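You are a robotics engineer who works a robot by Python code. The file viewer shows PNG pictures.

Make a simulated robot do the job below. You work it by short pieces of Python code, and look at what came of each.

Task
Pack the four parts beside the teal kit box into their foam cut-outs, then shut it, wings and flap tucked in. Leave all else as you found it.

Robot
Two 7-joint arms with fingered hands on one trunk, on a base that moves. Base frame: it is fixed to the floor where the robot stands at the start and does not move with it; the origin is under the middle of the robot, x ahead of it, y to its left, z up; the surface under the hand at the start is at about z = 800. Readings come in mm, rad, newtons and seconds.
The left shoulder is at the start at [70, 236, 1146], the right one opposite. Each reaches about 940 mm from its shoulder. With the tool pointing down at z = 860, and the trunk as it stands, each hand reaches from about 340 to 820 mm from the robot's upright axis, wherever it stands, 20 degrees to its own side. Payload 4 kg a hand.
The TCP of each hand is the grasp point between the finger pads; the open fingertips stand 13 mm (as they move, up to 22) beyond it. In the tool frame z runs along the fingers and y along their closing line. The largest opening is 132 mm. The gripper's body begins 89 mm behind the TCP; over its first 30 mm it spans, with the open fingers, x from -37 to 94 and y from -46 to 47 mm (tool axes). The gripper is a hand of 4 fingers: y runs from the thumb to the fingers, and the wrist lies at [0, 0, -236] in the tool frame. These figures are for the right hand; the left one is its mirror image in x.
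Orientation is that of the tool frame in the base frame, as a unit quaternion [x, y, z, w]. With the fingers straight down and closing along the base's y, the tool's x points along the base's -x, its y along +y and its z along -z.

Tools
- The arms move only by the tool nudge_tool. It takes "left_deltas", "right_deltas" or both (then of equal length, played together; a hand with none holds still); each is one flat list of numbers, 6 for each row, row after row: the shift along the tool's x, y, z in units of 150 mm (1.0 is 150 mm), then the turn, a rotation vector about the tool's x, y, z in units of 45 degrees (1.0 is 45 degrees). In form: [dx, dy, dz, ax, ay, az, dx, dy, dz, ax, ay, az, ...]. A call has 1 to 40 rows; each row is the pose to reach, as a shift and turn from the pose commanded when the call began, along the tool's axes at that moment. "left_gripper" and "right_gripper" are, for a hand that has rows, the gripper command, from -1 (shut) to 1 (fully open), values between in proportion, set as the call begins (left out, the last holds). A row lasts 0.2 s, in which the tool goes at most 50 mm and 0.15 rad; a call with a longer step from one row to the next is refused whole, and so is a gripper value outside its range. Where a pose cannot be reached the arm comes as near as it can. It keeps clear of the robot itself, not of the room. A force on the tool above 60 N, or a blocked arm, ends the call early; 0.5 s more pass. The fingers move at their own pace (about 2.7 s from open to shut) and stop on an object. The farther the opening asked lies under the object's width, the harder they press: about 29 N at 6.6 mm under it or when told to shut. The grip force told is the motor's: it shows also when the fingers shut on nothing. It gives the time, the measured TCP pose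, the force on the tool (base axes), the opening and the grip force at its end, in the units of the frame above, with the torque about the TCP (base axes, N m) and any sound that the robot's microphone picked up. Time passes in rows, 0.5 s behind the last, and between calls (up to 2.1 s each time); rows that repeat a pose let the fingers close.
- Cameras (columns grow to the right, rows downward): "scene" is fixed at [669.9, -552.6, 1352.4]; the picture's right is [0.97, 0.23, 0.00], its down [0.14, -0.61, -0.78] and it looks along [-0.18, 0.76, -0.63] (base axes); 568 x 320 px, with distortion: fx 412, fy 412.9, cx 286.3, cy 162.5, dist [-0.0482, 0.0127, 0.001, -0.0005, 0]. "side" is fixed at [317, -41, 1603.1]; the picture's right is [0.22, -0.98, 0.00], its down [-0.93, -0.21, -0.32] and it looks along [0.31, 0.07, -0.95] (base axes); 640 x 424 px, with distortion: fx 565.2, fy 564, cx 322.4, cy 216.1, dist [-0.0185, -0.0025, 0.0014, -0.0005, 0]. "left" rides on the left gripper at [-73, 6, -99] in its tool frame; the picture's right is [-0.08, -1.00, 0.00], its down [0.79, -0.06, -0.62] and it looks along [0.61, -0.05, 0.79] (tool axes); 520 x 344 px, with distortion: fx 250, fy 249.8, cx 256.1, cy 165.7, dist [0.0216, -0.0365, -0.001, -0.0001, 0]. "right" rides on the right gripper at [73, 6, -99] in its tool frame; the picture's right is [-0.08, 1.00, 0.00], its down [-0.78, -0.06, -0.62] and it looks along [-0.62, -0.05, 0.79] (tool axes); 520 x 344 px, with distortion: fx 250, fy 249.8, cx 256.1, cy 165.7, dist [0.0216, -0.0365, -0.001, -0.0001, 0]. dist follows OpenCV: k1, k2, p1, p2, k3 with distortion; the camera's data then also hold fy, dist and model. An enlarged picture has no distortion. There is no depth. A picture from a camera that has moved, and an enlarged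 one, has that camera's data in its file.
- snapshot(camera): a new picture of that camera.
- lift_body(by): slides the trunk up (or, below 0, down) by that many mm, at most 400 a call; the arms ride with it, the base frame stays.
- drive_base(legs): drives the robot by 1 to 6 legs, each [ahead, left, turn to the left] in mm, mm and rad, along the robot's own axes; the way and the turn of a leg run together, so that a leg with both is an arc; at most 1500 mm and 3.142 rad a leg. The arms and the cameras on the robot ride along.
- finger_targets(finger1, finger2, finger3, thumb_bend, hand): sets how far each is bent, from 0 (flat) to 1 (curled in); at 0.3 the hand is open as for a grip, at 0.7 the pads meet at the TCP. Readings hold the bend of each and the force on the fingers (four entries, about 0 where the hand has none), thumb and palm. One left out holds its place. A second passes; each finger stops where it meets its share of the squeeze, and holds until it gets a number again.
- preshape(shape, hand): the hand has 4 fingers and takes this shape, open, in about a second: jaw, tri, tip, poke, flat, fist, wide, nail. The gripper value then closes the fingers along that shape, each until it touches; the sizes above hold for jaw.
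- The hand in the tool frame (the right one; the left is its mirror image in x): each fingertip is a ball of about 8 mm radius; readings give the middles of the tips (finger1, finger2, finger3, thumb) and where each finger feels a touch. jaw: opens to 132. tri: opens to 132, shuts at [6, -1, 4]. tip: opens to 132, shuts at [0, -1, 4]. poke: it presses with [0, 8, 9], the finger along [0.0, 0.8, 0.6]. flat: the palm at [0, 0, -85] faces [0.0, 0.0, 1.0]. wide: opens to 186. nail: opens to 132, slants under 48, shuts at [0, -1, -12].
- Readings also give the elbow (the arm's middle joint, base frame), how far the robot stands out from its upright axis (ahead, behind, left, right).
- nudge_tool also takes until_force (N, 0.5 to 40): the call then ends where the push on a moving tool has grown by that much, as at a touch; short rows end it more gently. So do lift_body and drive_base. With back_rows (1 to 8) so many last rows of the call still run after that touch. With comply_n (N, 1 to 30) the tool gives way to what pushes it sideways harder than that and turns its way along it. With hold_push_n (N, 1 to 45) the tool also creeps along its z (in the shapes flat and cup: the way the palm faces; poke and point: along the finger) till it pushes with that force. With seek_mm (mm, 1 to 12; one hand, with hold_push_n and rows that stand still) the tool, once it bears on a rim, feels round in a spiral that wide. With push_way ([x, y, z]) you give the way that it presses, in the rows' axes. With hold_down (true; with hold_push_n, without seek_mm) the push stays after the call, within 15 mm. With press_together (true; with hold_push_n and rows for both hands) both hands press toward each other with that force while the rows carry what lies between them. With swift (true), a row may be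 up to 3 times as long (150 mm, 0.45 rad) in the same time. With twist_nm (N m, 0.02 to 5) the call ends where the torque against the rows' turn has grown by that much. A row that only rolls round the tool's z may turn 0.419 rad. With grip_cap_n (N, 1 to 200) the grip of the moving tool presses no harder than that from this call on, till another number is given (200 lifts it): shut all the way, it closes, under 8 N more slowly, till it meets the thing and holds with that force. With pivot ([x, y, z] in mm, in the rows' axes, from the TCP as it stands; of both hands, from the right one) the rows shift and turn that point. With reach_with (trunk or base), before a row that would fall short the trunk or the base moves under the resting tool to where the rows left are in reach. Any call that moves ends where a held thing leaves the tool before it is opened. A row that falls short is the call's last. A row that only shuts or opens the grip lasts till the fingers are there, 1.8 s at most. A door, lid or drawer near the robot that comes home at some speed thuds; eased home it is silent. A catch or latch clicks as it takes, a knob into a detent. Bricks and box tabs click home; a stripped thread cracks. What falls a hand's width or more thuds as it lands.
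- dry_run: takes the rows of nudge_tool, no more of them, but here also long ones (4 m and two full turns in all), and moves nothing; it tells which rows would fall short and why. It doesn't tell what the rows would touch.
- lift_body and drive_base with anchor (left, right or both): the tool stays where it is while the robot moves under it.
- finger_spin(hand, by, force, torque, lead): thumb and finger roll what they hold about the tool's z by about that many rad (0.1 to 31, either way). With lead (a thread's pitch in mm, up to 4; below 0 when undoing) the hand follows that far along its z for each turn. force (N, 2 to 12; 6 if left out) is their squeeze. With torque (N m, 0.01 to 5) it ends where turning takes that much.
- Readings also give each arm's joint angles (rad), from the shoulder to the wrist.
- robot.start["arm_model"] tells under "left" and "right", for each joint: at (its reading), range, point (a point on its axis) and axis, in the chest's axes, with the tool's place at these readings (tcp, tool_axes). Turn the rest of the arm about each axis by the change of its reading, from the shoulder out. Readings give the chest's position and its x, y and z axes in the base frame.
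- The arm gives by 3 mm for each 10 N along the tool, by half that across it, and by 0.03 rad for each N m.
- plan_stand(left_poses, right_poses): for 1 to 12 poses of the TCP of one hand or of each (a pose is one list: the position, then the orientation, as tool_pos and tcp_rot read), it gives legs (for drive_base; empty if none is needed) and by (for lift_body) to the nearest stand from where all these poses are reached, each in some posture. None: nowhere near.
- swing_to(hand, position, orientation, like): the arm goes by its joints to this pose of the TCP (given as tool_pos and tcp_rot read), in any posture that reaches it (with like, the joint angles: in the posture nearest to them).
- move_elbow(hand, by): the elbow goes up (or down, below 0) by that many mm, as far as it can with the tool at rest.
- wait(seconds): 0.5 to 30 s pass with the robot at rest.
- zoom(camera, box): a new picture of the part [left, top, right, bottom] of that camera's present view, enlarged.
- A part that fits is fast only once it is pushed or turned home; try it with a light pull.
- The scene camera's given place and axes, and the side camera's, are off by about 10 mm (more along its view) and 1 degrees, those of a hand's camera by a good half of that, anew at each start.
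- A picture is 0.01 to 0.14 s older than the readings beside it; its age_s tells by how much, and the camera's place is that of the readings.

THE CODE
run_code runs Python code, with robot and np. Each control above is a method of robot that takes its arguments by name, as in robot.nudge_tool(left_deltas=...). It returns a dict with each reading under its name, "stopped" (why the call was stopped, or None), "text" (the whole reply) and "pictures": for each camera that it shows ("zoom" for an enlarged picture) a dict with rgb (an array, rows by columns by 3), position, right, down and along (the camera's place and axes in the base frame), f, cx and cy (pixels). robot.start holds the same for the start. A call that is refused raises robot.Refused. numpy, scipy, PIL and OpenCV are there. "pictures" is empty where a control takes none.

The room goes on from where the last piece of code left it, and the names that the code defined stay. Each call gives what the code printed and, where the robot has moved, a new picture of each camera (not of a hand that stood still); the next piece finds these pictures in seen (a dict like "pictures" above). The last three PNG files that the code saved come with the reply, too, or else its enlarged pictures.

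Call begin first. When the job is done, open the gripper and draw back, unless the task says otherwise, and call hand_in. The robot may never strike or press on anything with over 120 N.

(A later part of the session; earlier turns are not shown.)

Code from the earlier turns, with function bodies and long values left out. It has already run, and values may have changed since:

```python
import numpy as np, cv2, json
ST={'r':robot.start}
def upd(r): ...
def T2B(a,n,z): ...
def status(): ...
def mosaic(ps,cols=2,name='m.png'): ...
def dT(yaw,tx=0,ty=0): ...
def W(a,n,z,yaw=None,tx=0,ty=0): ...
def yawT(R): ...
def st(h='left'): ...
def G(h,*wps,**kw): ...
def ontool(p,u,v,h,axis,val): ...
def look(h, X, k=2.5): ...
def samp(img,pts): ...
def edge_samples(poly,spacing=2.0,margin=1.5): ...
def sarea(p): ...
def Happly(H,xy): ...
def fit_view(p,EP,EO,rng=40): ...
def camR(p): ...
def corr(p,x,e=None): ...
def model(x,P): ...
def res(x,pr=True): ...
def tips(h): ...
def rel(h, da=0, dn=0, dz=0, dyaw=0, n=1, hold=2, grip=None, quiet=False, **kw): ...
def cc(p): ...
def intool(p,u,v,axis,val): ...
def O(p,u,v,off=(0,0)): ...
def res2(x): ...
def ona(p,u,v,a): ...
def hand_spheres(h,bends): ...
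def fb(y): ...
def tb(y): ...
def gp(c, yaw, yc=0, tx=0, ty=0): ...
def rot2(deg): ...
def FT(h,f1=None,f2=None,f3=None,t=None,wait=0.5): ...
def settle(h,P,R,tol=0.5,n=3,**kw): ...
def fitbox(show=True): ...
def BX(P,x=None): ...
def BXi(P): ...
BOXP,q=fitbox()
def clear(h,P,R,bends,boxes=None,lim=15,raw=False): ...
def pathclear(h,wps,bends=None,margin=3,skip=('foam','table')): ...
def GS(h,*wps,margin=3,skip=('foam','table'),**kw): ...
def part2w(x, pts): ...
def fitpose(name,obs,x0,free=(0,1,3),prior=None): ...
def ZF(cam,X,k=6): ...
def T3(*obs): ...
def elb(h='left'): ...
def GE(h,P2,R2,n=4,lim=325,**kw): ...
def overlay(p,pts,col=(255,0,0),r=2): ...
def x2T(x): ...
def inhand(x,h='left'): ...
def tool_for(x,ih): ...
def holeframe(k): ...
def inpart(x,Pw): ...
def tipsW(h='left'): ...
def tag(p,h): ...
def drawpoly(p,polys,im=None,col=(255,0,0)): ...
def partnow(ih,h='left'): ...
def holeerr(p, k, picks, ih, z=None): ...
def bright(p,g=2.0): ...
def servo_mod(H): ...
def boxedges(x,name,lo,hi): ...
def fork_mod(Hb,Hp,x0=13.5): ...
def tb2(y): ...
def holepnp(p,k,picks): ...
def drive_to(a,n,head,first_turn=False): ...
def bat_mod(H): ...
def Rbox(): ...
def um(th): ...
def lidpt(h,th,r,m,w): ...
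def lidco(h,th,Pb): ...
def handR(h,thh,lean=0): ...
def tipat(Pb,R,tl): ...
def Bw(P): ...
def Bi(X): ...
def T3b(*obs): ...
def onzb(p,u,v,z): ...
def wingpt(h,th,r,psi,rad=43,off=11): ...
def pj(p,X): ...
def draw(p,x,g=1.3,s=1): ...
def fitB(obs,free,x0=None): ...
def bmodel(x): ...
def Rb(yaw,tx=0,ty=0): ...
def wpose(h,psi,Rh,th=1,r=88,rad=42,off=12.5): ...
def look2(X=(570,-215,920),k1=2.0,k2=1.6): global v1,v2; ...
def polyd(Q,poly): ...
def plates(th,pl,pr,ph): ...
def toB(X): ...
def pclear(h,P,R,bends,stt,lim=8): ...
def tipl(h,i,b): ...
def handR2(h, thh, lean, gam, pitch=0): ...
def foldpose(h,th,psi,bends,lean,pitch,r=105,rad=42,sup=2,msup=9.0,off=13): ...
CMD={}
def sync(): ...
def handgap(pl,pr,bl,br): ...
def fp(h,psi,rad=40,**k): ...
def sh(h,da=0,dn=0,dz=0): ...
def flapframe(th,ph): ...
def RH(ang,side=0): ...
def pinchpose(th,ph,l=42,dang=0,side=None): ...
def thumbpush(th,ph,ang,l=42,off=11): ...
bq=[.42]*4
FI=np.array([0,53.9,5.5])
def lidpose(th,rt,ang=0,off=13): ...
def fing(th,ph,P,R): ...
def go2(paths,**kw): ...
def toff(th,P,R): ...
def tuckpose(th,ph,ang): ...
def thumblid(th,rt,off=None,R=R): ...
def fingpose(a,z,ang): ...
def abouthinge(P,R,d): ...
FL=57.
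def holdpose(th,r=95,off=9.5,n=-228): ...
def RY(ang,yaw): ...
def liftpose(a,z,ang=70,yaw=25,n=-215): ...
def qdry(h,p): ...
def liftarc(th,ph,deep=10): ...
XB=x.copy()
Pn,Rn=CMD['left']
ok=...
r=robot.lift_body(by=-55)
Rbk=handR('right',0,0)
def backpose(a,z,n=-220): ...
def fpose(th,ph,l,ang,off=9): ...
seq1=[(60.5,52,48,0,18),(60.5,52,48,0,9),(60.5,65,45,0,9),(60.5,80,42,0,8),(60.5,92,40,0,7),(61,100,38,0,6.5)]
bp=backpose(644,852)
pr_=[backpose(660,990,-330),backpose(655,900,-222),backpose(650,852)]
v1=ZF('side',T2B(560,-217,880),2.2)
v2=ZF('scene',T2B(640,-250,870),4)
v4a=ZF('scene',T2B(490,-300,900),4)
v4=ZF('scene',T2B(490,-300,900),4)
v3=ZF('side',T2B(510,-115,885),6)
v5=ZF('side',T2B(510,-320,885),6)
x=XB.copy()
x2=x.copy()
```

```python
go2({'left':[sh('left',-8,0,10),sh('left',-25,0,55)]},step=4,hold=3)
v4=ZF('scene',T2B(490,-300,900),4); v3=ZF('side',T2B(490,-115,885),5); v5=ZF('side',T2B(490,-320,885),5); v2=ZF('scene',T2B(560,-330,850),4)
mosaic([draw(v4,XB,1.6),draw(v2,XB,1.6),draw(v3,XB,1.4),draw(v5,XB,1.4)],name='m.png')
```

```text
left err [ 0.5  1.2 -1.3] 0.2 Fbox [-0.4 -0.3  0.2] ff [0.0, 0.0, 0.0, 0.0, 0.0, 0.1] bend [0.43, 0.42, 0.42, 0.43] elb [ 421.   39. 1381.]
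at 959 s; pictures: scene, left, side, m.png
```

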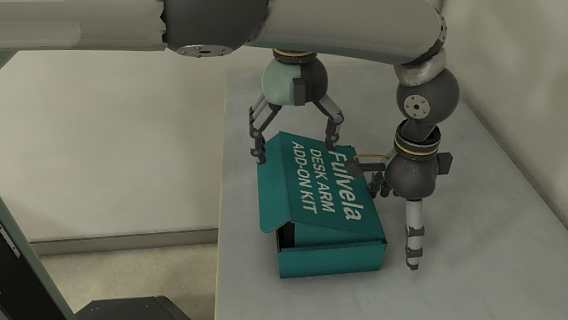

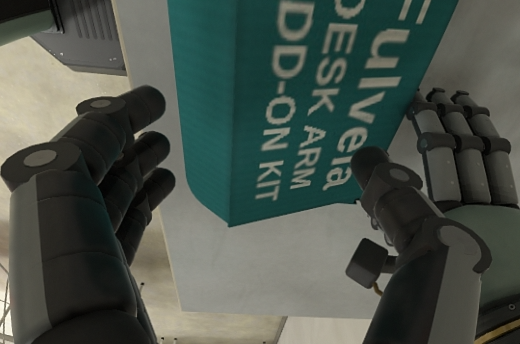

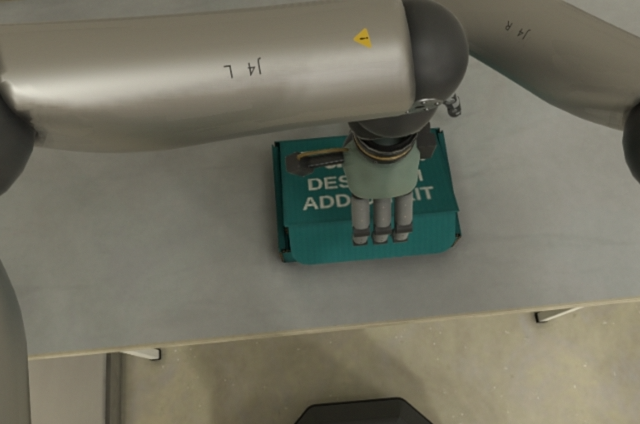

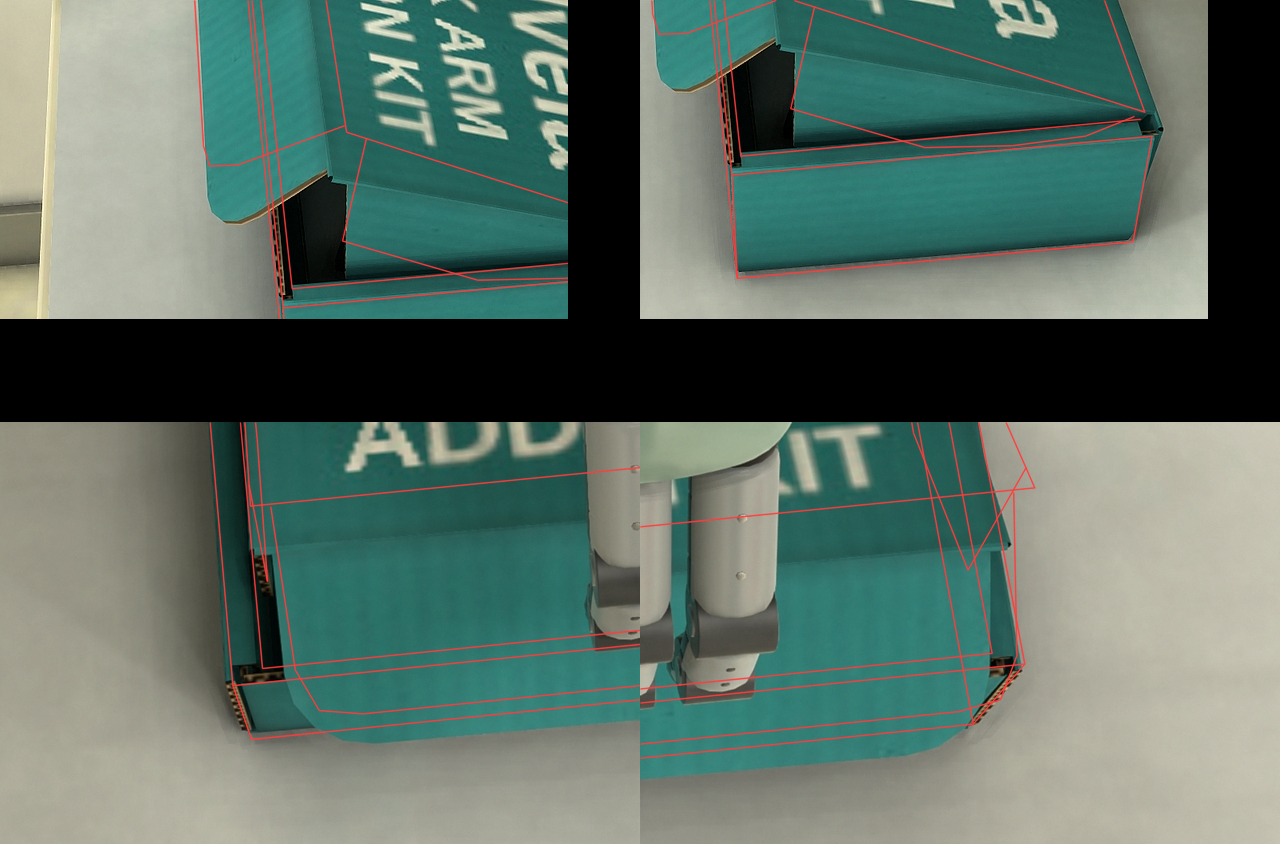

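```python
x=fitB([(v3,'FLt',(225,683-422)),(v5,'FRt',(1022-640,668-422)),(v2,'FRt',(733-640,169)),(v2,'FRb',(738-640,271)),(v2,'BRt',(1155-640,133)),(v4,'Rlid',(329,176)),(v5,'Rlid',(1009-640,546-422)),(v4,'Rf3',(208,205)),(v3,'Lf3',(380,743-422))],[0,1,2,3,6],np.r_[XB[:3],70,91,93,54]); XB=x.copy(); BOXP[:]=x[:3]
C,e,nr=flapframe(x[3],x[6]); T0=C+FL*e; print(C,T0)
def fxy(a,z,ang): R=RH(ang,0); return (Bw([a,-217,z])-R.apply(FI),R)
z0=T0[2]-2
seq=[(T0[0]-22,T0[2]+40,15),(T0[0]-20,z0,15),(T0[0]-9,z0,15),(445,z0+1,15),(458,z0+1,15)]
for s in seq: p_=fxy(*s); print(np.round(s,1),np.round(toff(x[3],*p_),1),np.round(toff(62,*p_),1),pclear('left',*p_,bq,(x[3],91,93,x[6]),4))
go2({'left':[fxy(*s) for s in seq[:2]]},step=8,hold=1)
go2({'left':[fxy(*s) for s in seq[2:]]},step=2.5,hold=3)
print(ST['r']['right_finger forces'],ST['r']['right_force'])
v4=ZF('scene',T2B(490,-300,900),4); v3=ZF('side',T2B(490,-115,885),5); v5=ZF('side',T2B(490,-320,885),5); v2=ZF('scene',T2B(540,-250,890),2.5)
x2=x.copy(); x2[3]=62; x2[6]=82
mosaic([draw(v4,x2,1.6),draw(v2,x2,1.6),draw(v3,x2,1.4),draw(v5,x2,1.4)],name='m.png')
```

```text
x [12.2  3.   0.6 68.8 91.  93.  61.8] res [  4.7   0.4  -0.9  -8.2   1.5   3.8   1.6   5.1  -1.1   0.3  -7.1  -2.9   9.2  -0.3   0.3   1.2 -17.1   3. ]
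[ 490.168 -217.     922.14 ] [ 446.913 -217.     885.018]
[424.9 925.   15. ] [127.2  44.6] [131.7  29.1] {}
[426.9 883.   15. ] [110.2   6.1] [110.3  -7.1] {'lid/thtip': -5.6}
[437.9 883.   15. ] [99.9 10.1] [100.5  -1.9] {'lid/thtip': -1.7, 'flap/f1tip': -2.3, 'flap/f2tip': -2.3, 'flap/f3tip': -2.3}
[445. 884.  15.] [93.7 13.6] [94.8  2.3] {'lid/thtip': 1.8, 'flap/f1tip': -8.7, 'flap/f2tip': -8.7, 'flap/f3tip': -8.7}
[458. 884.  15.] [81.6 18.3] [83.3  8.4] {'flap/f1': 3.6, 'flap/f1tip': -9.0, 'flap/f2': 3.6, 'flap/f2tip': -9.0, 'flap/f3': 3.6, 'flap/f3tip': -9.0}
left err [ 0.2  1.2 -0.5] 0.4 Fbox [-0.4 -0.6  0.7] ff [0.0, 0.1, 0.1, 0.0, 0.4, 0.0] bend [0.42, 0.42, 0.42, 0.43] elb [ 430.   29. 1349.]
left err [ 0.4 -0.4 -0.2] 0.5 Fbox [-2.2 -0.1 -0.7] ff [0.3, 0.7, 0.9, 0.0, 0.0, 0.1] bend [0.42, 0.42, 0.42, 0.42] elb [ 430.   29. 1346.]
[0.7, 0.0, 0.0, 0.1, 0.0, 0.0] [0.4, 0.1, -0.5]
at 966 s; pictures: scene, left, side, m.png
```

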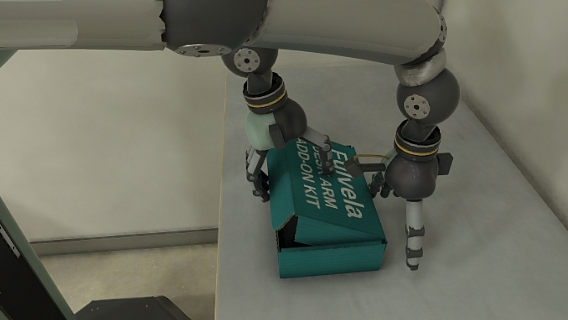

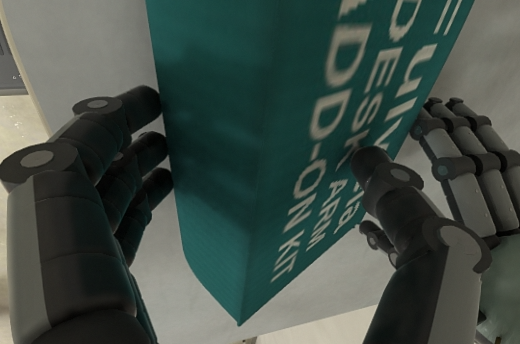

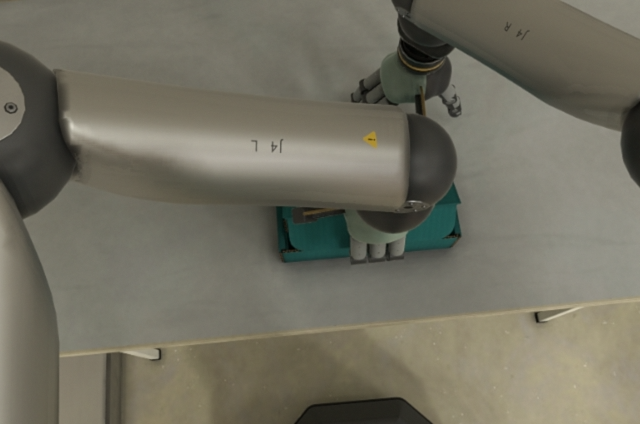

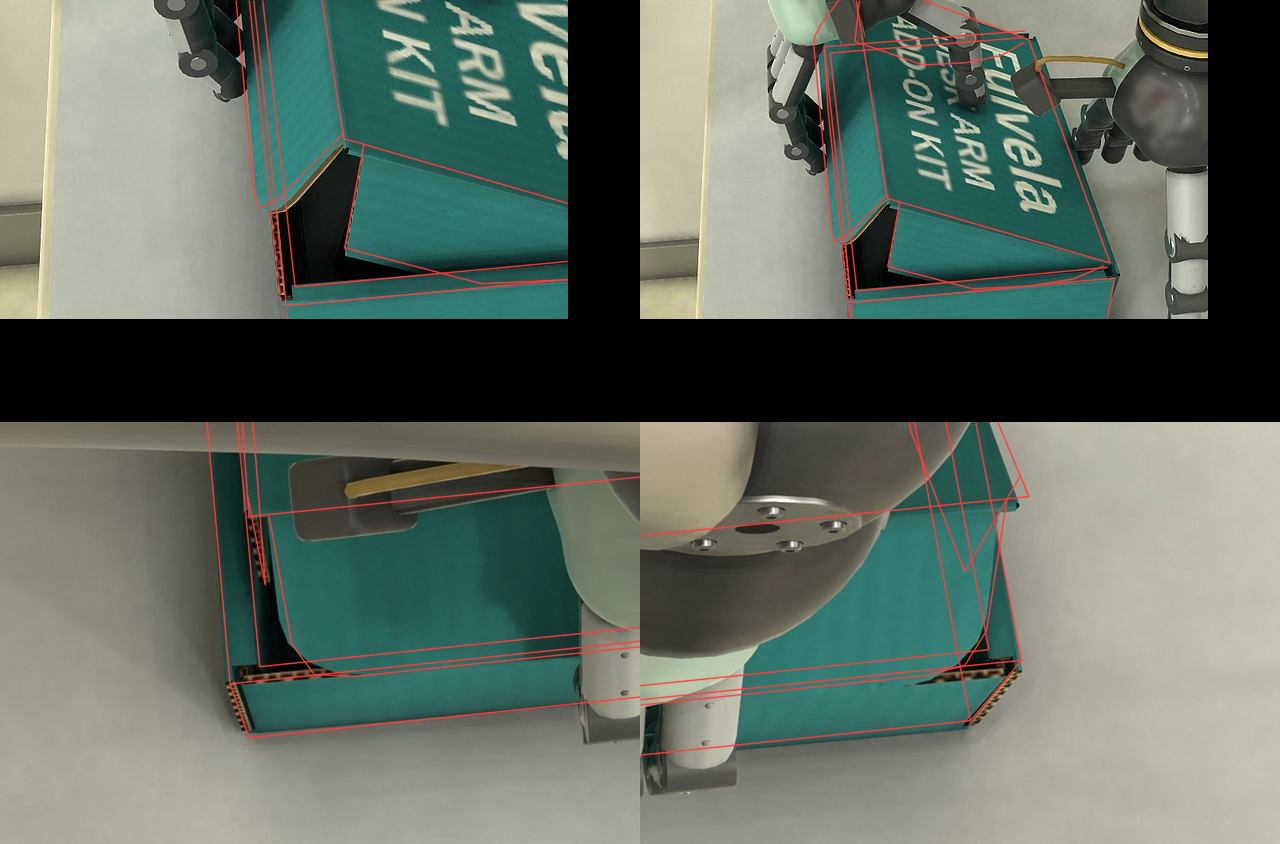

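```python
go2({'left':[fxy(466,885,14),fxy(474,886,12)]},step=2,astep=0.02,hold=3)
print(ST['r']['right_finger forces'],ST['r']['right_force'])
v4=ZF('scene',T2B(505,-330,890),6); v3=ZF('side',T2B(500,-115,885),6); v5=ZF('side',T2B(500,-320,885),6); v2=ZF('scene',T2B(540,-250,890),2.5)
x2=XB.copy(); x2[3]=63; x2[6]=101
mosaic([draw(v4,x2,1.6),draw(v2,x2,1.6),draw(v3,x2,1.4),draw(v5,x2,1.4)],name='m.png')
print(toff(63,*CMD['left']),fing(63,101,*CMD['left']))
```

```text
left err [-0.5 -0.4 -0.7] 0.2 Fbox [-3.  -0.8  2.9] ff [0.6, 0.7, 1.2, 0.0, 2.3, 0.1] bend [0.42, 0.42, 0.42, 0.42] elb [ 430.   31. 1345.]
[1.3, 0.0, 0.0, 0.0, 0.0, 0.0] [1.1, 0.0, -0.8]
(np.float64(65.97682832540951), np.float64(14.565147613503967)) (np.float64(54.63869045428705), np.float64(7.874575850447586))
at 969 s; pictures: scene, left, side, m.png
```

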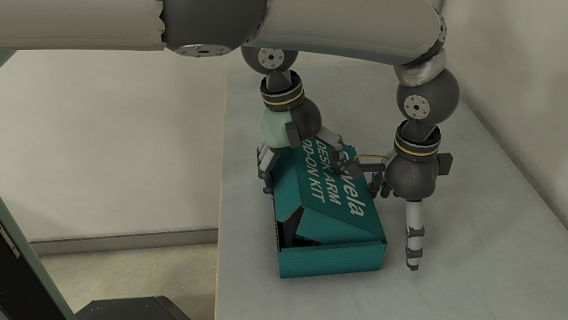

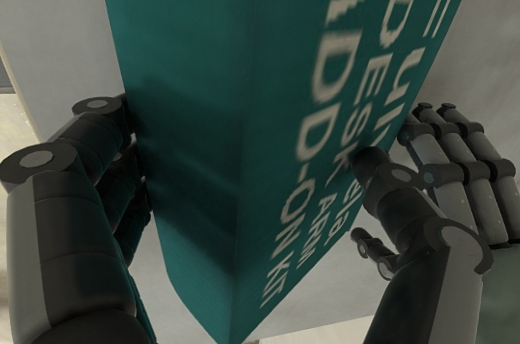

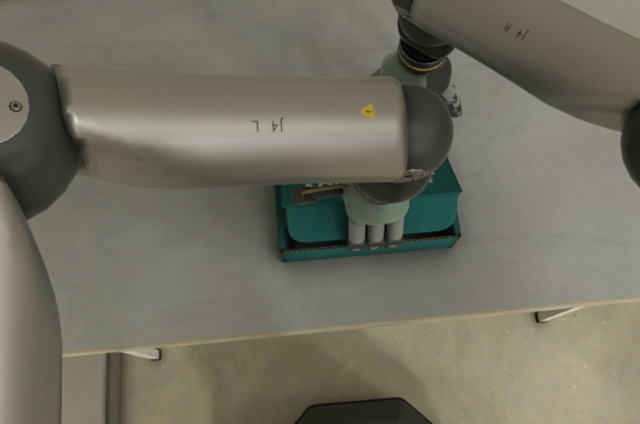

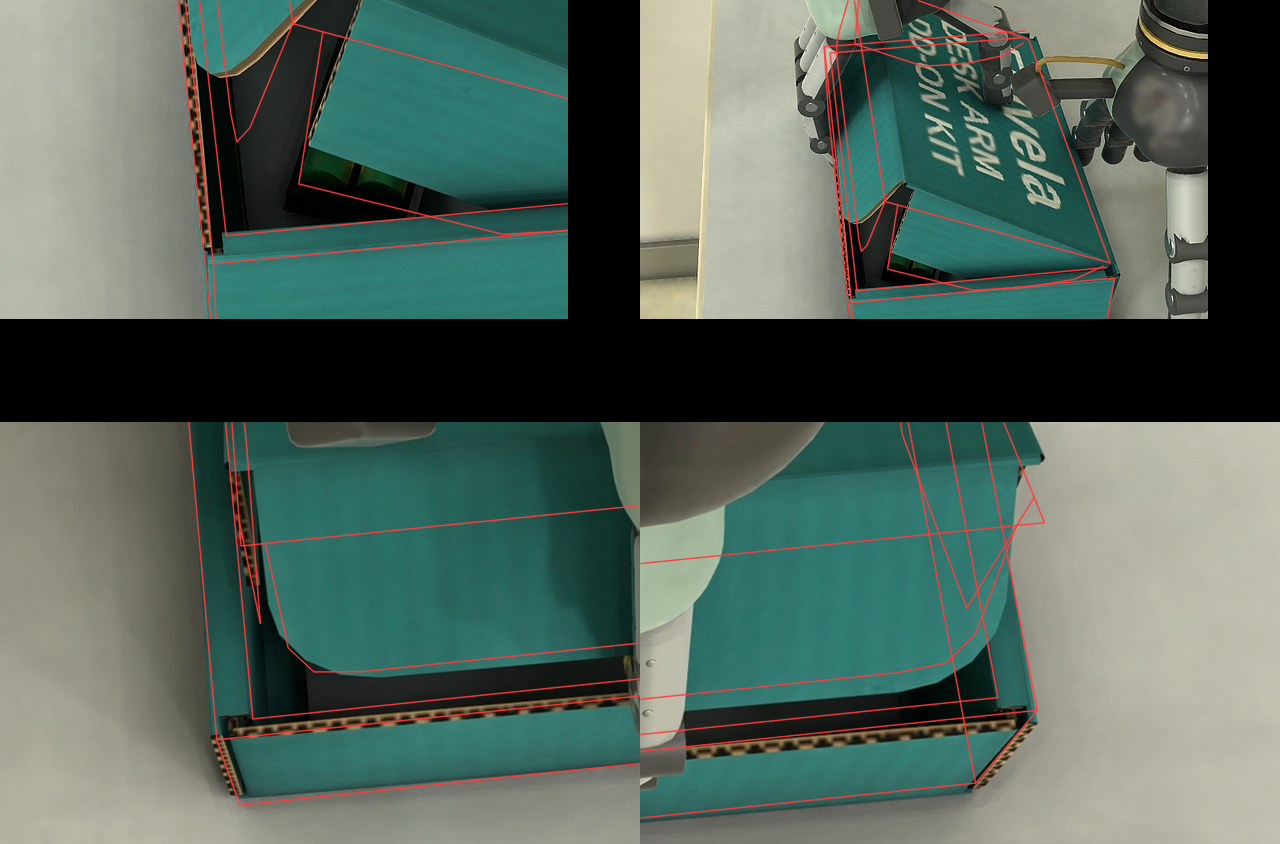

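```python
x=fitB([(v3,'FLt',(212,738-422)),(v5,'FRt',(1037-640,720-422)),(v4,'FRt',(206,258)),(v2,'BRt',(1117-640,274)),(v2,'Rlid',(905-640,182)),(v5,'Rlid',(1043-640,459-422)),(v3,'Llid',(225,464-422)),(v4,'Rtip',(309,147)),(v4,'Rf3',(198,62))],[0,1,2,3,6],np.r_[XB[:3],56,91,93,90]); XB=x.copy(); BOXP[:]=x[:3]
print(toff(x[3],*CMD['left']))
o_t,o_f=5.0,8.5
seq=((60,95,6),(63,100,4.5),(66,104,4))
for th,ph,ang in seq:
    P,R=tuckpose(th,ph,ang); C,e,nr=flapframe(th,ph)
    print(th,ph,np.round(toff(th,P,R),1),np.round(fing(th,ph,P,R),1),'tip',(C+57*e).round(1),'fz',toB(P+R.apply(FI))[0].round(1),handgap((P,R),bp,bq,[.3]*4))
go2({'left':[tuckpose(*v) for v in seq]},step=1.5,astep=0.015,hold=3)
print(ST['r']['right_finger forces'],ST['r']['right_force'])
v4=ZF('scene',T2B(505,-330,890),6); v3=ZF('side',T2B(500,-115,885),6); v5=ZF('side',T2B(500,-320,885),6); v2=ZF('scene',T2B(540,-250,890),2.5)
x2=XB.copy(); x2[3]=64; x2[6]=101
mosaic([draw(v4,x2,1.6),draw(v2,x2,1.6),draw(v3,x2,1.4),draw(v5,x2,1.4)],name='m.png')
```

```text
x [12.9  3.1 -0.1 56.4 91.  93.  90.5] res [-0.8 -7.4 -3.9 -6.8  3.6  2.5 -3.5  4.6 -5.7 -2.4  8.2  1.5  3.4  8.2 -5.8 -7.2  2.8 -7.7]
(np.float64(67.9193832932209), np.float64(6.531108851439022))
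60 95 [68.4  5. ] [59.7  8.5] tip [ 476.4 -217.   891.7] fz [ 467.6 -217.   892.9] 44.3
63 100 [59.6  5. ] [52.4  8.5] tip [ 480.  -217.   881.8] fz [ 473.2 -217.   888.7] 41.9
66 104 [53.9  5. ] [46.7  8.5] tip [ 483.2 -217.   873. ] fz [ 476.7 -217.   884.7] 38.1
left err [ 2.6 -0.3  8.2] 3.9 Fbox [-5.8  0.7 21.7] ff [3.2, 3.9, 4.7, 0.0, 26.5, 0.0] bend [0.42, 0.42, 0.42, 0.42] elb [ 427.   34. 1340.]
[5.9, 0.0, 0.0, 0.0, 0.1, 0.0] [6.2, 0.9, -1.1]
at 973 s; pictures: scene, left, side, m.png
```

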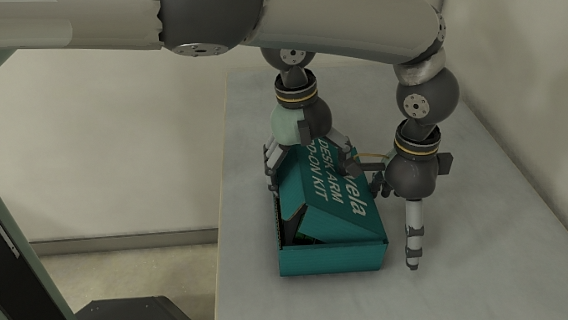

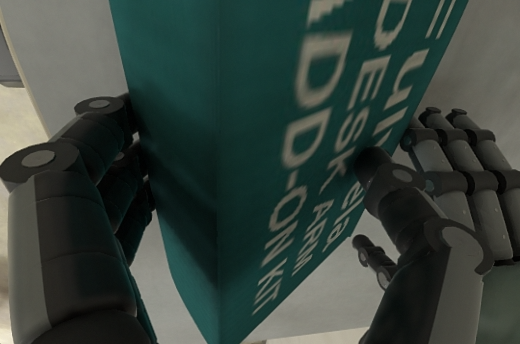

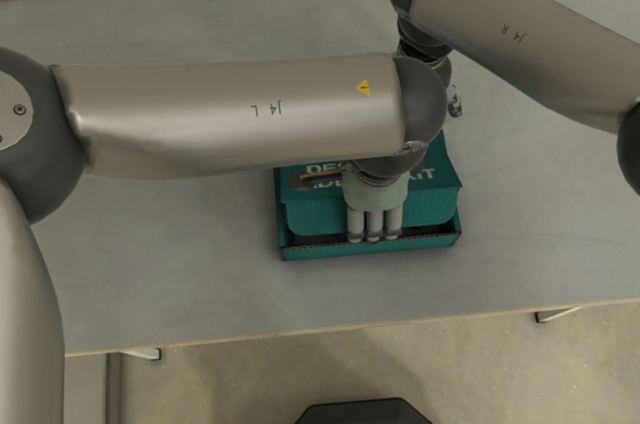

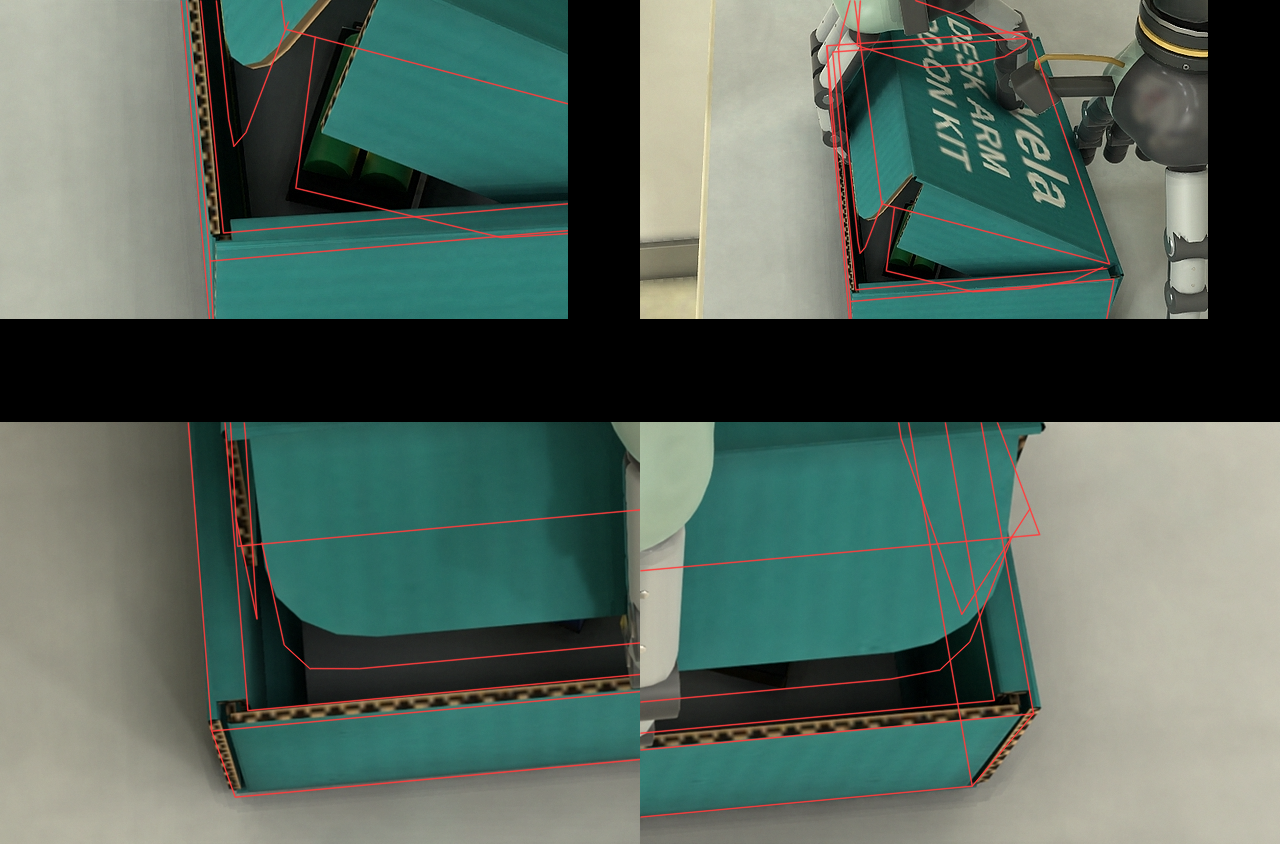

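```python
go2({'left':[fxy(474,887,10),fxy(470,887,14)]},step=2,astep=0.02,hold=1)
go2({'left':[fxy(458,885,17),fxy(440,885,20),fxy(428,888,21)]},step=3,astep=0.02,hold=2)
go2({'left':[fxy(425,935,10)]},step=8,hold=2)
v4=ZF('scene',T2B(490,-300,900),4); v3=ZF('side',T2B(490,-115,885),5); v5=ZF('side',T2B(490,-320,885),5); v2=ZF('scene',T2B(560,-330,850),4)
x2=XB.copy(); x2[3]=60; x2[6]=74
mosaic([draw(v4,x2,1.6),draw(v2,x2,1.6),draw(v3,x2,1.4),draw(v5,x2,1.4)],name='m.png')
```

```text
left err [ 0.2 -0.3 -1.2] 0.5 Fbox [-1.3 -0.4  1.4] ff [0.4, 0.7, 1.1, 0.1, 1.6, 0.1] bend [0.42, 0.42, 0.42, 0.43] elb [ 426.   33. 1348.]
left err [-1.1 -0.3 -1.2] 0.2 Fbox [ 0.5 -0.1 -0.4] ff [0.0, 0.0, 0.0, 0.0, 0.1, 0.0] bend [0.42, 0.42, 0.42, 0.42] elb [ 427.   21. 1355.]
left err [ 0.4  0.3 -0.5] 0.3 Fbox [ 0.4  0.1 -0.8] ff [0.0, 0.0, 0.0, 0.1, 0.0, 0.0] bend [0.42, 0.42, 0.42, 0.42] elb [ 423.   47. 1374.]
at 981 s; pictures: scene, left, side, m.png
```

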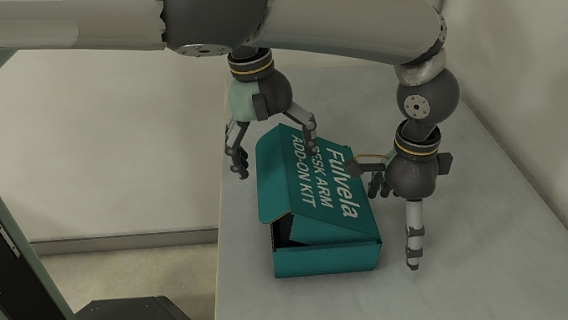

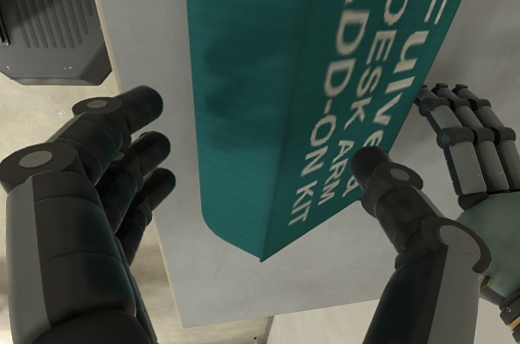

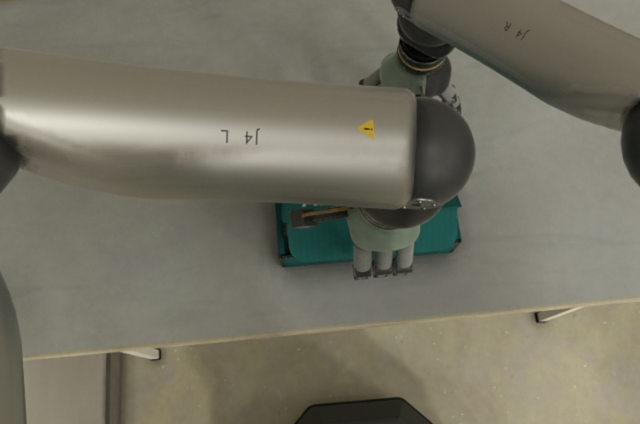

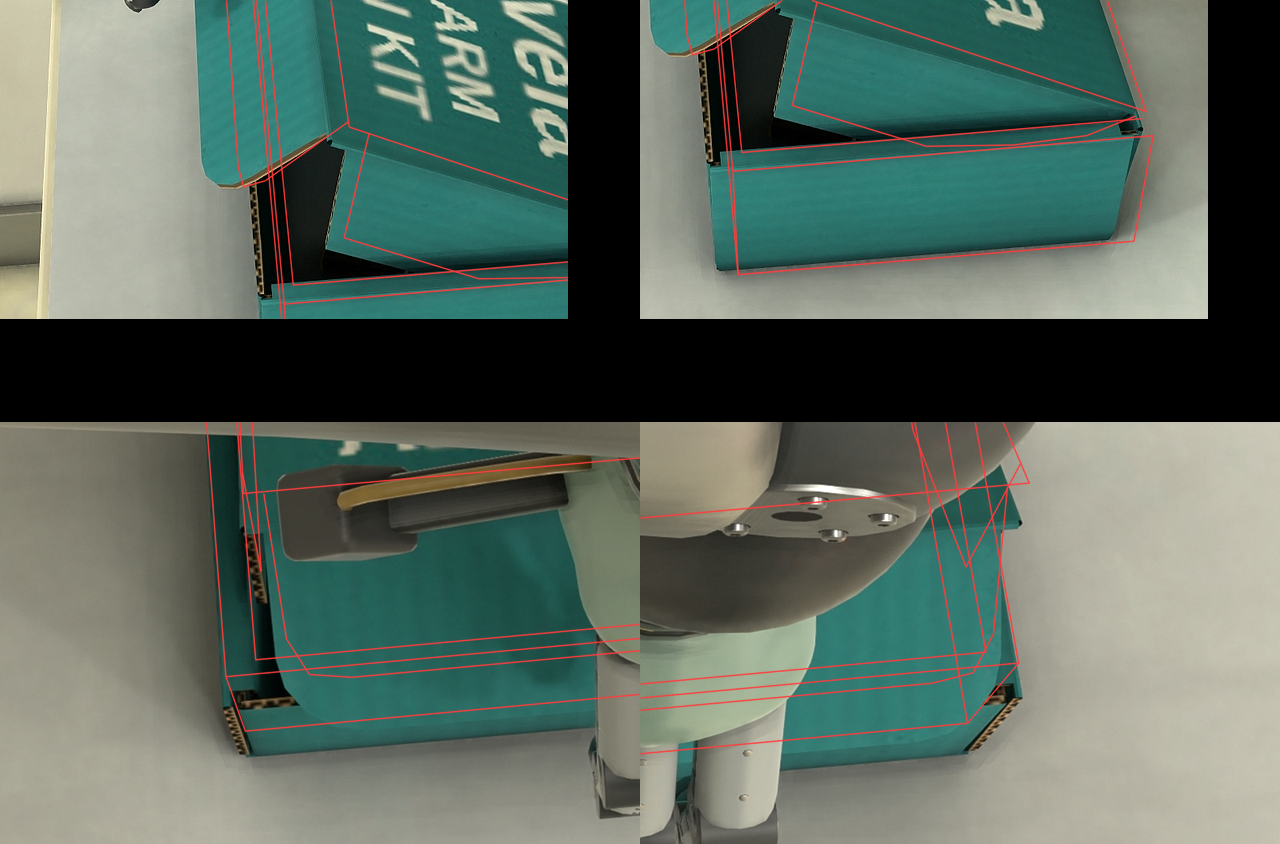

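```python
x=fitB([(v3,'FLt',(222,709-422)),(v5,'FRt',(1021-640,698-422)),(v2,'FRt',(708-640,168)),(v2,'FRb',(717-640,269)),(v2,'BRt',(1138-640,132)),(v4,'Rlid',(328,140)),(v5,'Rlid',(1021-640,523-422)),(v4,'Rf3',(204,169)),(v4,'Rf1',(240,185)),(v4,'Rtip',(326,248))],[0,1,2,3,6],np.r_[XB[:3],62,91,93,68]); XB=x.copy(); BOXP[:]=x[:3]
th0,ph0=x[3],x[6]
bp=backpose(643,852)
go2({'right':[bp]},step=2,hold=2)
seq1=[(th0,ph0,46,0.5,20),(th0,ph0,46,0.5,9),(th0,80,44,0.5,8.5),(th0,90,42.5,0.5,8)]
for s in seq1:
    p_=fpose(*s); print(np.round(s,1),np.round(toff(s[0],*p_),1),pclear('left',*p_,bq,(s[0],91,93,s[1]),4),handgap(p_,bp,bq,[.3]*4))
go2({'left':[fpose(*seq1[0])]},step=6,hold=1)
go2({'left':[fpose(*s) for s in seq1[1:]]},step=2,hold=3)
print(ST['r']['right_finger forces'],ST['r']['right_force'])
v4=ZF('scene',T2B(495,-330,895),5); v3=ZF('side',T2B(500,-115,885),6); v5=ZF('side',T2B(500,-320,885),6); v2=ZF('scene',T2B(540,-250,890),2.5)
x2=XB.copy(); x2[6]=88
mosaic([draw(v4,x2,1.6),draw(v2,x2,1.6),draw(v3,x2,1.4),draw(v5,x2,1.4)],name='m.png')
```

```text
x [ 4.9  5.   0.3 61.8 91.  93.  69.6] res [ 0.8 -1.6 -3.3 -9.9  4.7  1.5  2.2  3.8 -5.9 -0.  -7.3 -6.   4.6  1.3  3.   2.1 -5.6  0.1 -3.4 -4.6]
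right err [ 2.  -0.5 -1. ] 0.1 Fbox [1.4 0.1 0.4] ff [1.1, 0.0, 0.0, 0.0, 0.0, 0.0] bend [0.29, 0.3, 0.3, 0.29] elb [ 429. -415. 1270.]
[61.8 69.6 46.   0.5 20. ] [92.3 17.4] {} 46.7
[61.8 69.6 46.   0.5  9. ] [82.  13.5] {'lid/thtip': 1.8, 'flap/f1tip': -0.0, 'flap/f2tip': -0.0, 'flap/f3tip': -0.0} 44.7
[61.8 80.  44.   0.5  8.5] [73.6 11.7] {'lid/thtip': -0.0, 'flap/f1tip': -0.5, 'flap/f2tip': -0.5, 'flap/f3tip': -0.5} 43.6
[61.8 90.  42.5  0.5  8. ] [65.6 11. ] {'lid/thtip': -0.7, 'flap/f1tip': -1.0, 'flap/f2tip': -1.0, 'flap/f3tip': -1.0} 43.2
left err [1.2 0.3 0. ] 0.2 Fbox [-0.5  0.4  0. ] ff [0.1, 0.0, 0.1, 0.0, 0.0, 0.0] bend [0.42, 0.42, 0.42, 0.42] elb [ 424.   39. 1359.]
left err [ 0.2  0.3 -1.8] 0.5 Fbox [-2.8 -0.6  0.6] ff [1.0, 0.8, 1.3, 0.1, 0.1, 0.0] bend [0.42, 0.42, 0.42, 0.42] elb [ 428.   30. 1345.]
[1.5, 0.0, 0.0, 0.1, 0.1, 0.0] [1.8, 1.3, -0.1]
at 988 s; pictures: scene, right, left, side, m.png
```

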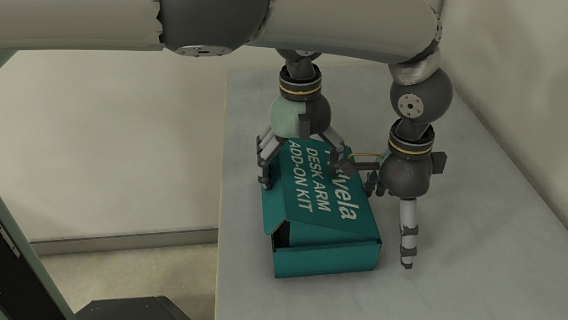

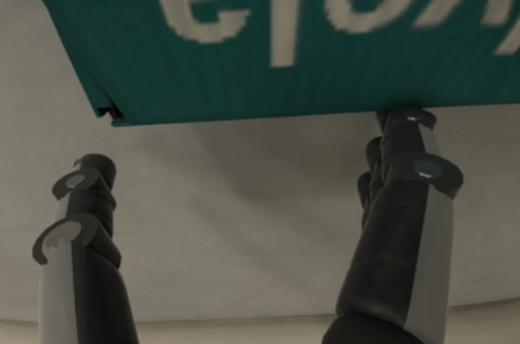

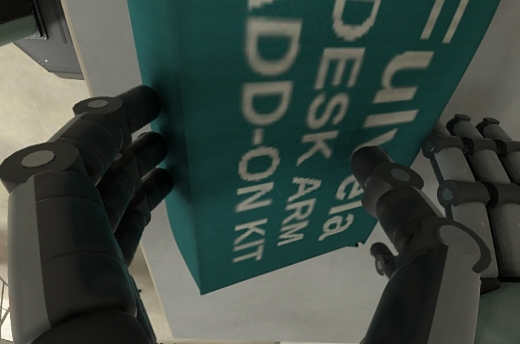

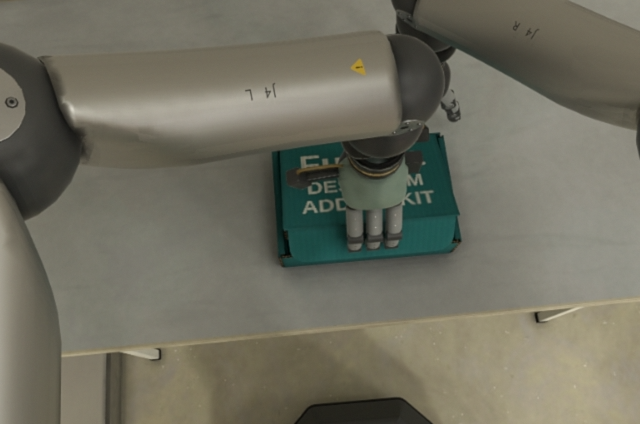

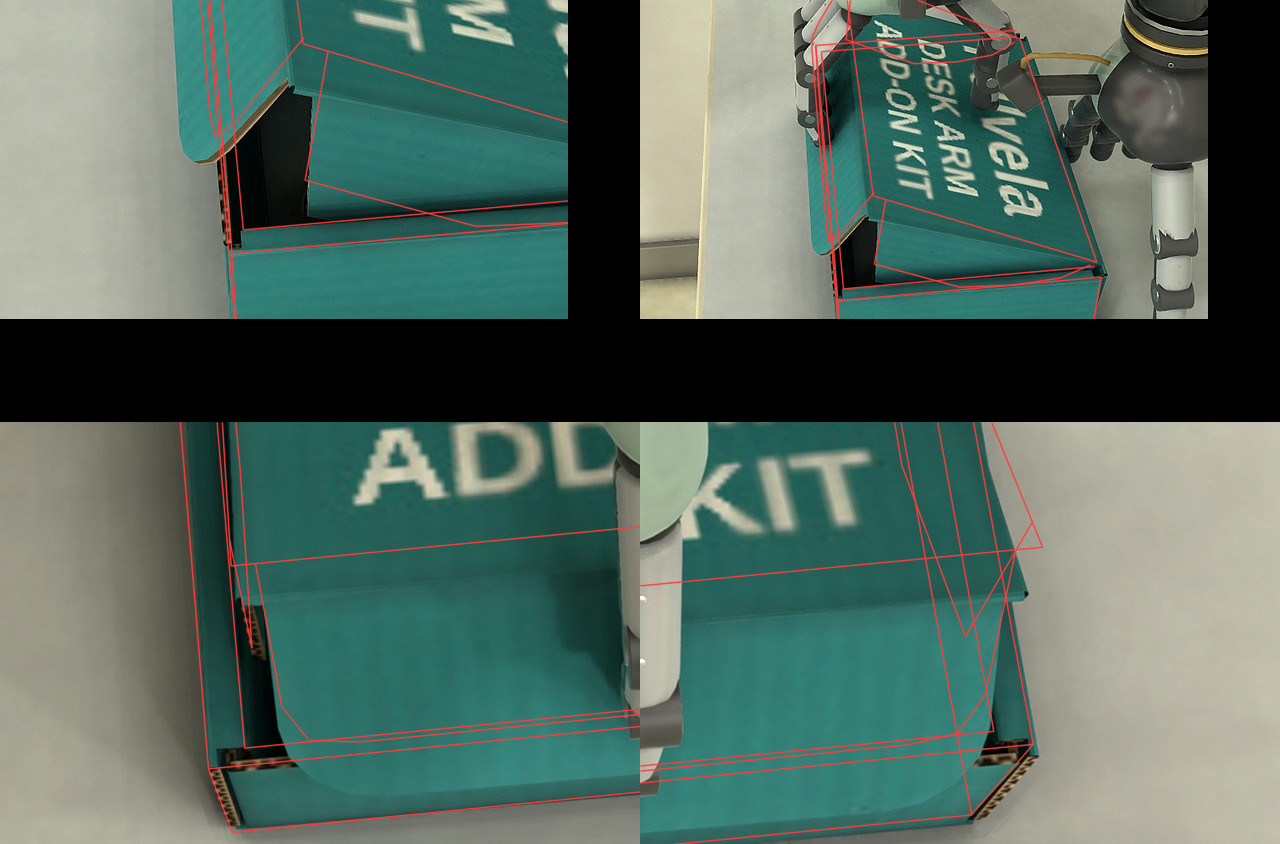

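```python
x=fitB([(v3,'FLt',(208,770-422)),(v5,'FRt',(1038-640,756-422)),(v4,'FRt',(225,253)),(v2,'BRt',(1103-640,276)),(v4,'Rlid',(291,87)),(v5,'Rlid',(1027-640,594-422)),(v4,'Rf3',(182,140)),(v4,'Rf1',(216,159)),(v4,'Rtip',(307,216))],[0,1,2,3,6],np.r_[XB[:3],68,91,93,75]); XB=x.copy(); BOXP[:]=x[:3]
l0,off0=fing(x[3],x[6],*CMD['left']); print(l0,off0)
seq2=[(66,85,l0-1,2,off0-0.3),(64,95,l0-2.5,2,off0-0.6),(63,102,l0-3.5,2,off0-1)]
for s in seq2:
    p_=fpose(*s); print(np.round(s,1),np.round(toff(s[0],*p_),1),pclear('left',*p_,bq,(s[0],91,93,s[1]),5),handgap(p_,bp,bq,[.3]*4))
for s in seq2:
    r=go2({'left':[fpose(*s)]},step=1.5,astep=0.015,hold=2)
    if np.linalg.norm(r['left_force'])>12: break
print(ST['r']['right_finger forces'],ST['r']['right_force'])
v4=ZF('scene',T2B(495,-330,895),5); v3=ZF('side',T2B(500,-115,885),6); v5=ZF('side',T2B(500,-320,885),6); v2=ZF('scene',T2B(540,-250,890),2.5)
x2=XB.copy(); x2[3]=63; x2[6]=98
mosaic([draw(v4,x2,1.6),draw(v2,x2,1.6),draw(v3,x2,1.4),draw(v5,x2,1.4)],name='m.png')
```

```text
x [ 4.8  4.6  0.3 67.5 91.  93.  81. ] res [  1.7  -1.1  -3.7 -12.1   6.4   1.   -2.3   1.1 -11.1  -6.6   6.6   3.1   4.1   3.8  -6.2  -1.4  -3.5  -5.7]
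27.703478128576748 6.994594261686087
[66.  85.  26.7  2.   6.7] [64.2 22.9] {'flap/f1tip': -2.3, 'flap/f2tip': -2.3, 'flap/f3tip': -2.3} 42.1
[64.  95.  25.2  2.   6.4] [61.1 26.7] {'flap/f1tip': -2.6, 'flap/f2tip': -2.6, 'flap/f3tip': -2.6} 36.8
[ 63.  102.   24.2   2.    6. ] [58.7 29.1] {'flap/f1tip': -3.0, 'flap/f2tip': -3.0, 'flap/f3tip': -3.0} 33.2
left err [-1.   0.8 -2.6] 0.5 Fbox [-3.9  0.9  0.6] ff [1.0, 1.2, 1.4, 0.0, 0.0, 0.0] bend [0.42, 0.42, 0.42, 0.42] elb [ 429.   33. 1347.]
left err [-0.8  0.5 -1.9] 0.5 Fbox [-3.8 -0.7  2.5] ff [1.2, 1.5, 1.6, 0.1, 0.0, 0.1] bend [0.42, 0.42, 0.42, 0.42] elb [ 426.   32. 1352.]
left err [-1.1  0.5 -0.9] 0.5 Fbox [-6.2  0.   1.1] ff [1.7, 1.9, 1.8, 0.0, 0.1, 0.1] bend [0.42, 0.42, 0.42, 0.42] elb [ 427.   29. 1352.]
[3.6, 0.1, 0.0, 0.0, 0.0, 0.0] [3.9, 0.4, 0.7]
at 993 s; pictures: scene, left, side, m.png
```

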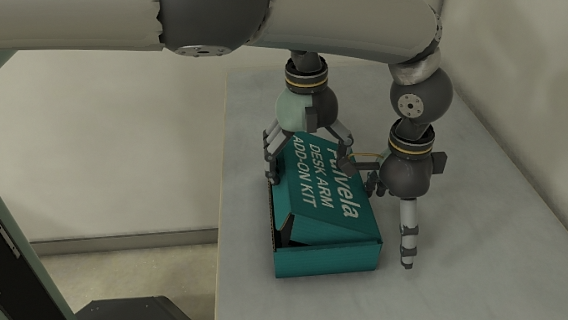

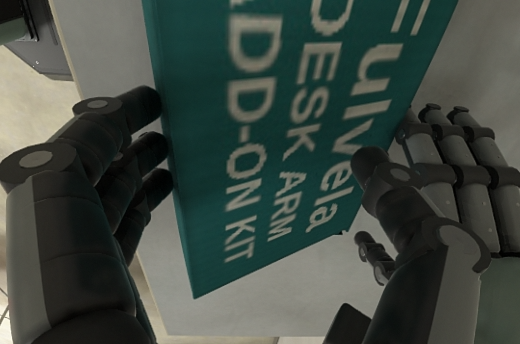

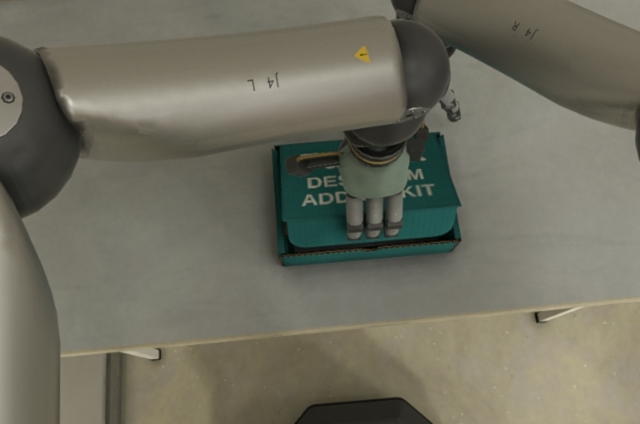

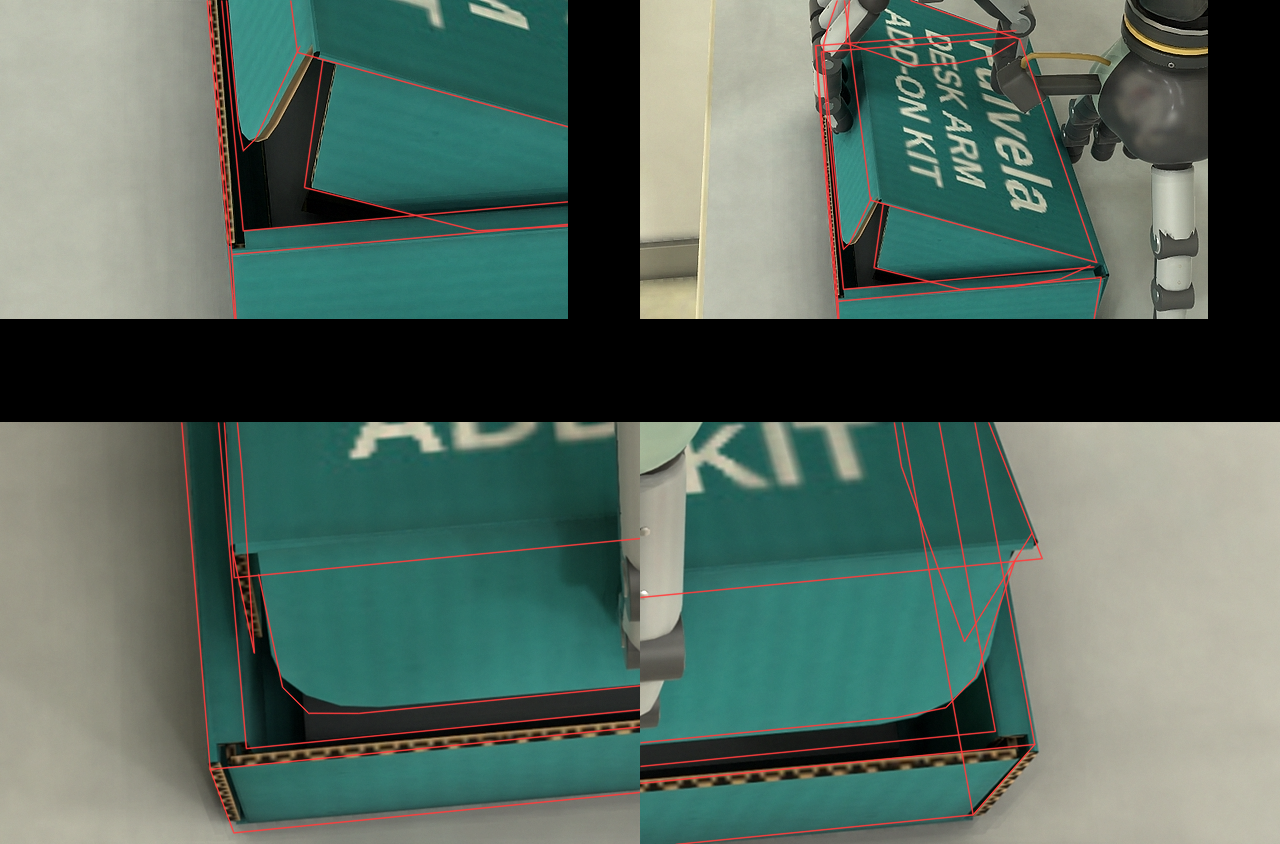

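```python
seq3=[(64.5,107,l0-4.3,2,off0-1),(67.5,108,l0-4,2,off0-1)]
for s in seq3:
    r=go2({'left':[fpose(*s)]},step=1.5,astep=0.015,hold=2)
    if np.linalg.norm(r['left_force'])>12: break
print(ST['r']['right_finger forces'],ST['r']['right_force'])
v4=ZF('scene',T2B(495,-330,885),6); v3=ZF('side',T2B(500,-115,885),6); v5=ZF('side',T2B(500,-320,885),6); v2=ZF('scene',T2B(540,-250,890),2.5)
x2=XB.copy(); x2[3]=66.5; x2[6]=104
mosaic([draw(v4,x2,1.6),bright(v2,1.6),bright(v3,1.4),bright(v5,1.4)],name='m.png')
```

```text
left err [-0.8  0.6 -1.6] 0.5 Fbox [-4.9 -0.9  2.3] ff [1.6, 2.0, 2.1, 0.0, 0.0, 0.0] bend [0.42, 0.42, 0.42, 0.42] elb [ 429.   29. 1347.]
left err [-1.9 -0.6  0.3] 0.6 Fbox [-4.7  0.5  1.2] ff [1.7, 1.7, 1.8, 0.1, 0.0, 0.1] bend [0.42, 0.42, 0.42, 0.42] elb [ 430.   27. 1345.]
[3.6, 0.0, 0.0, 0.0, 0.0, 0.1] [3.4, -0.2, -0.2]
at 996 s; pictures: scene, left, side, m.png
```

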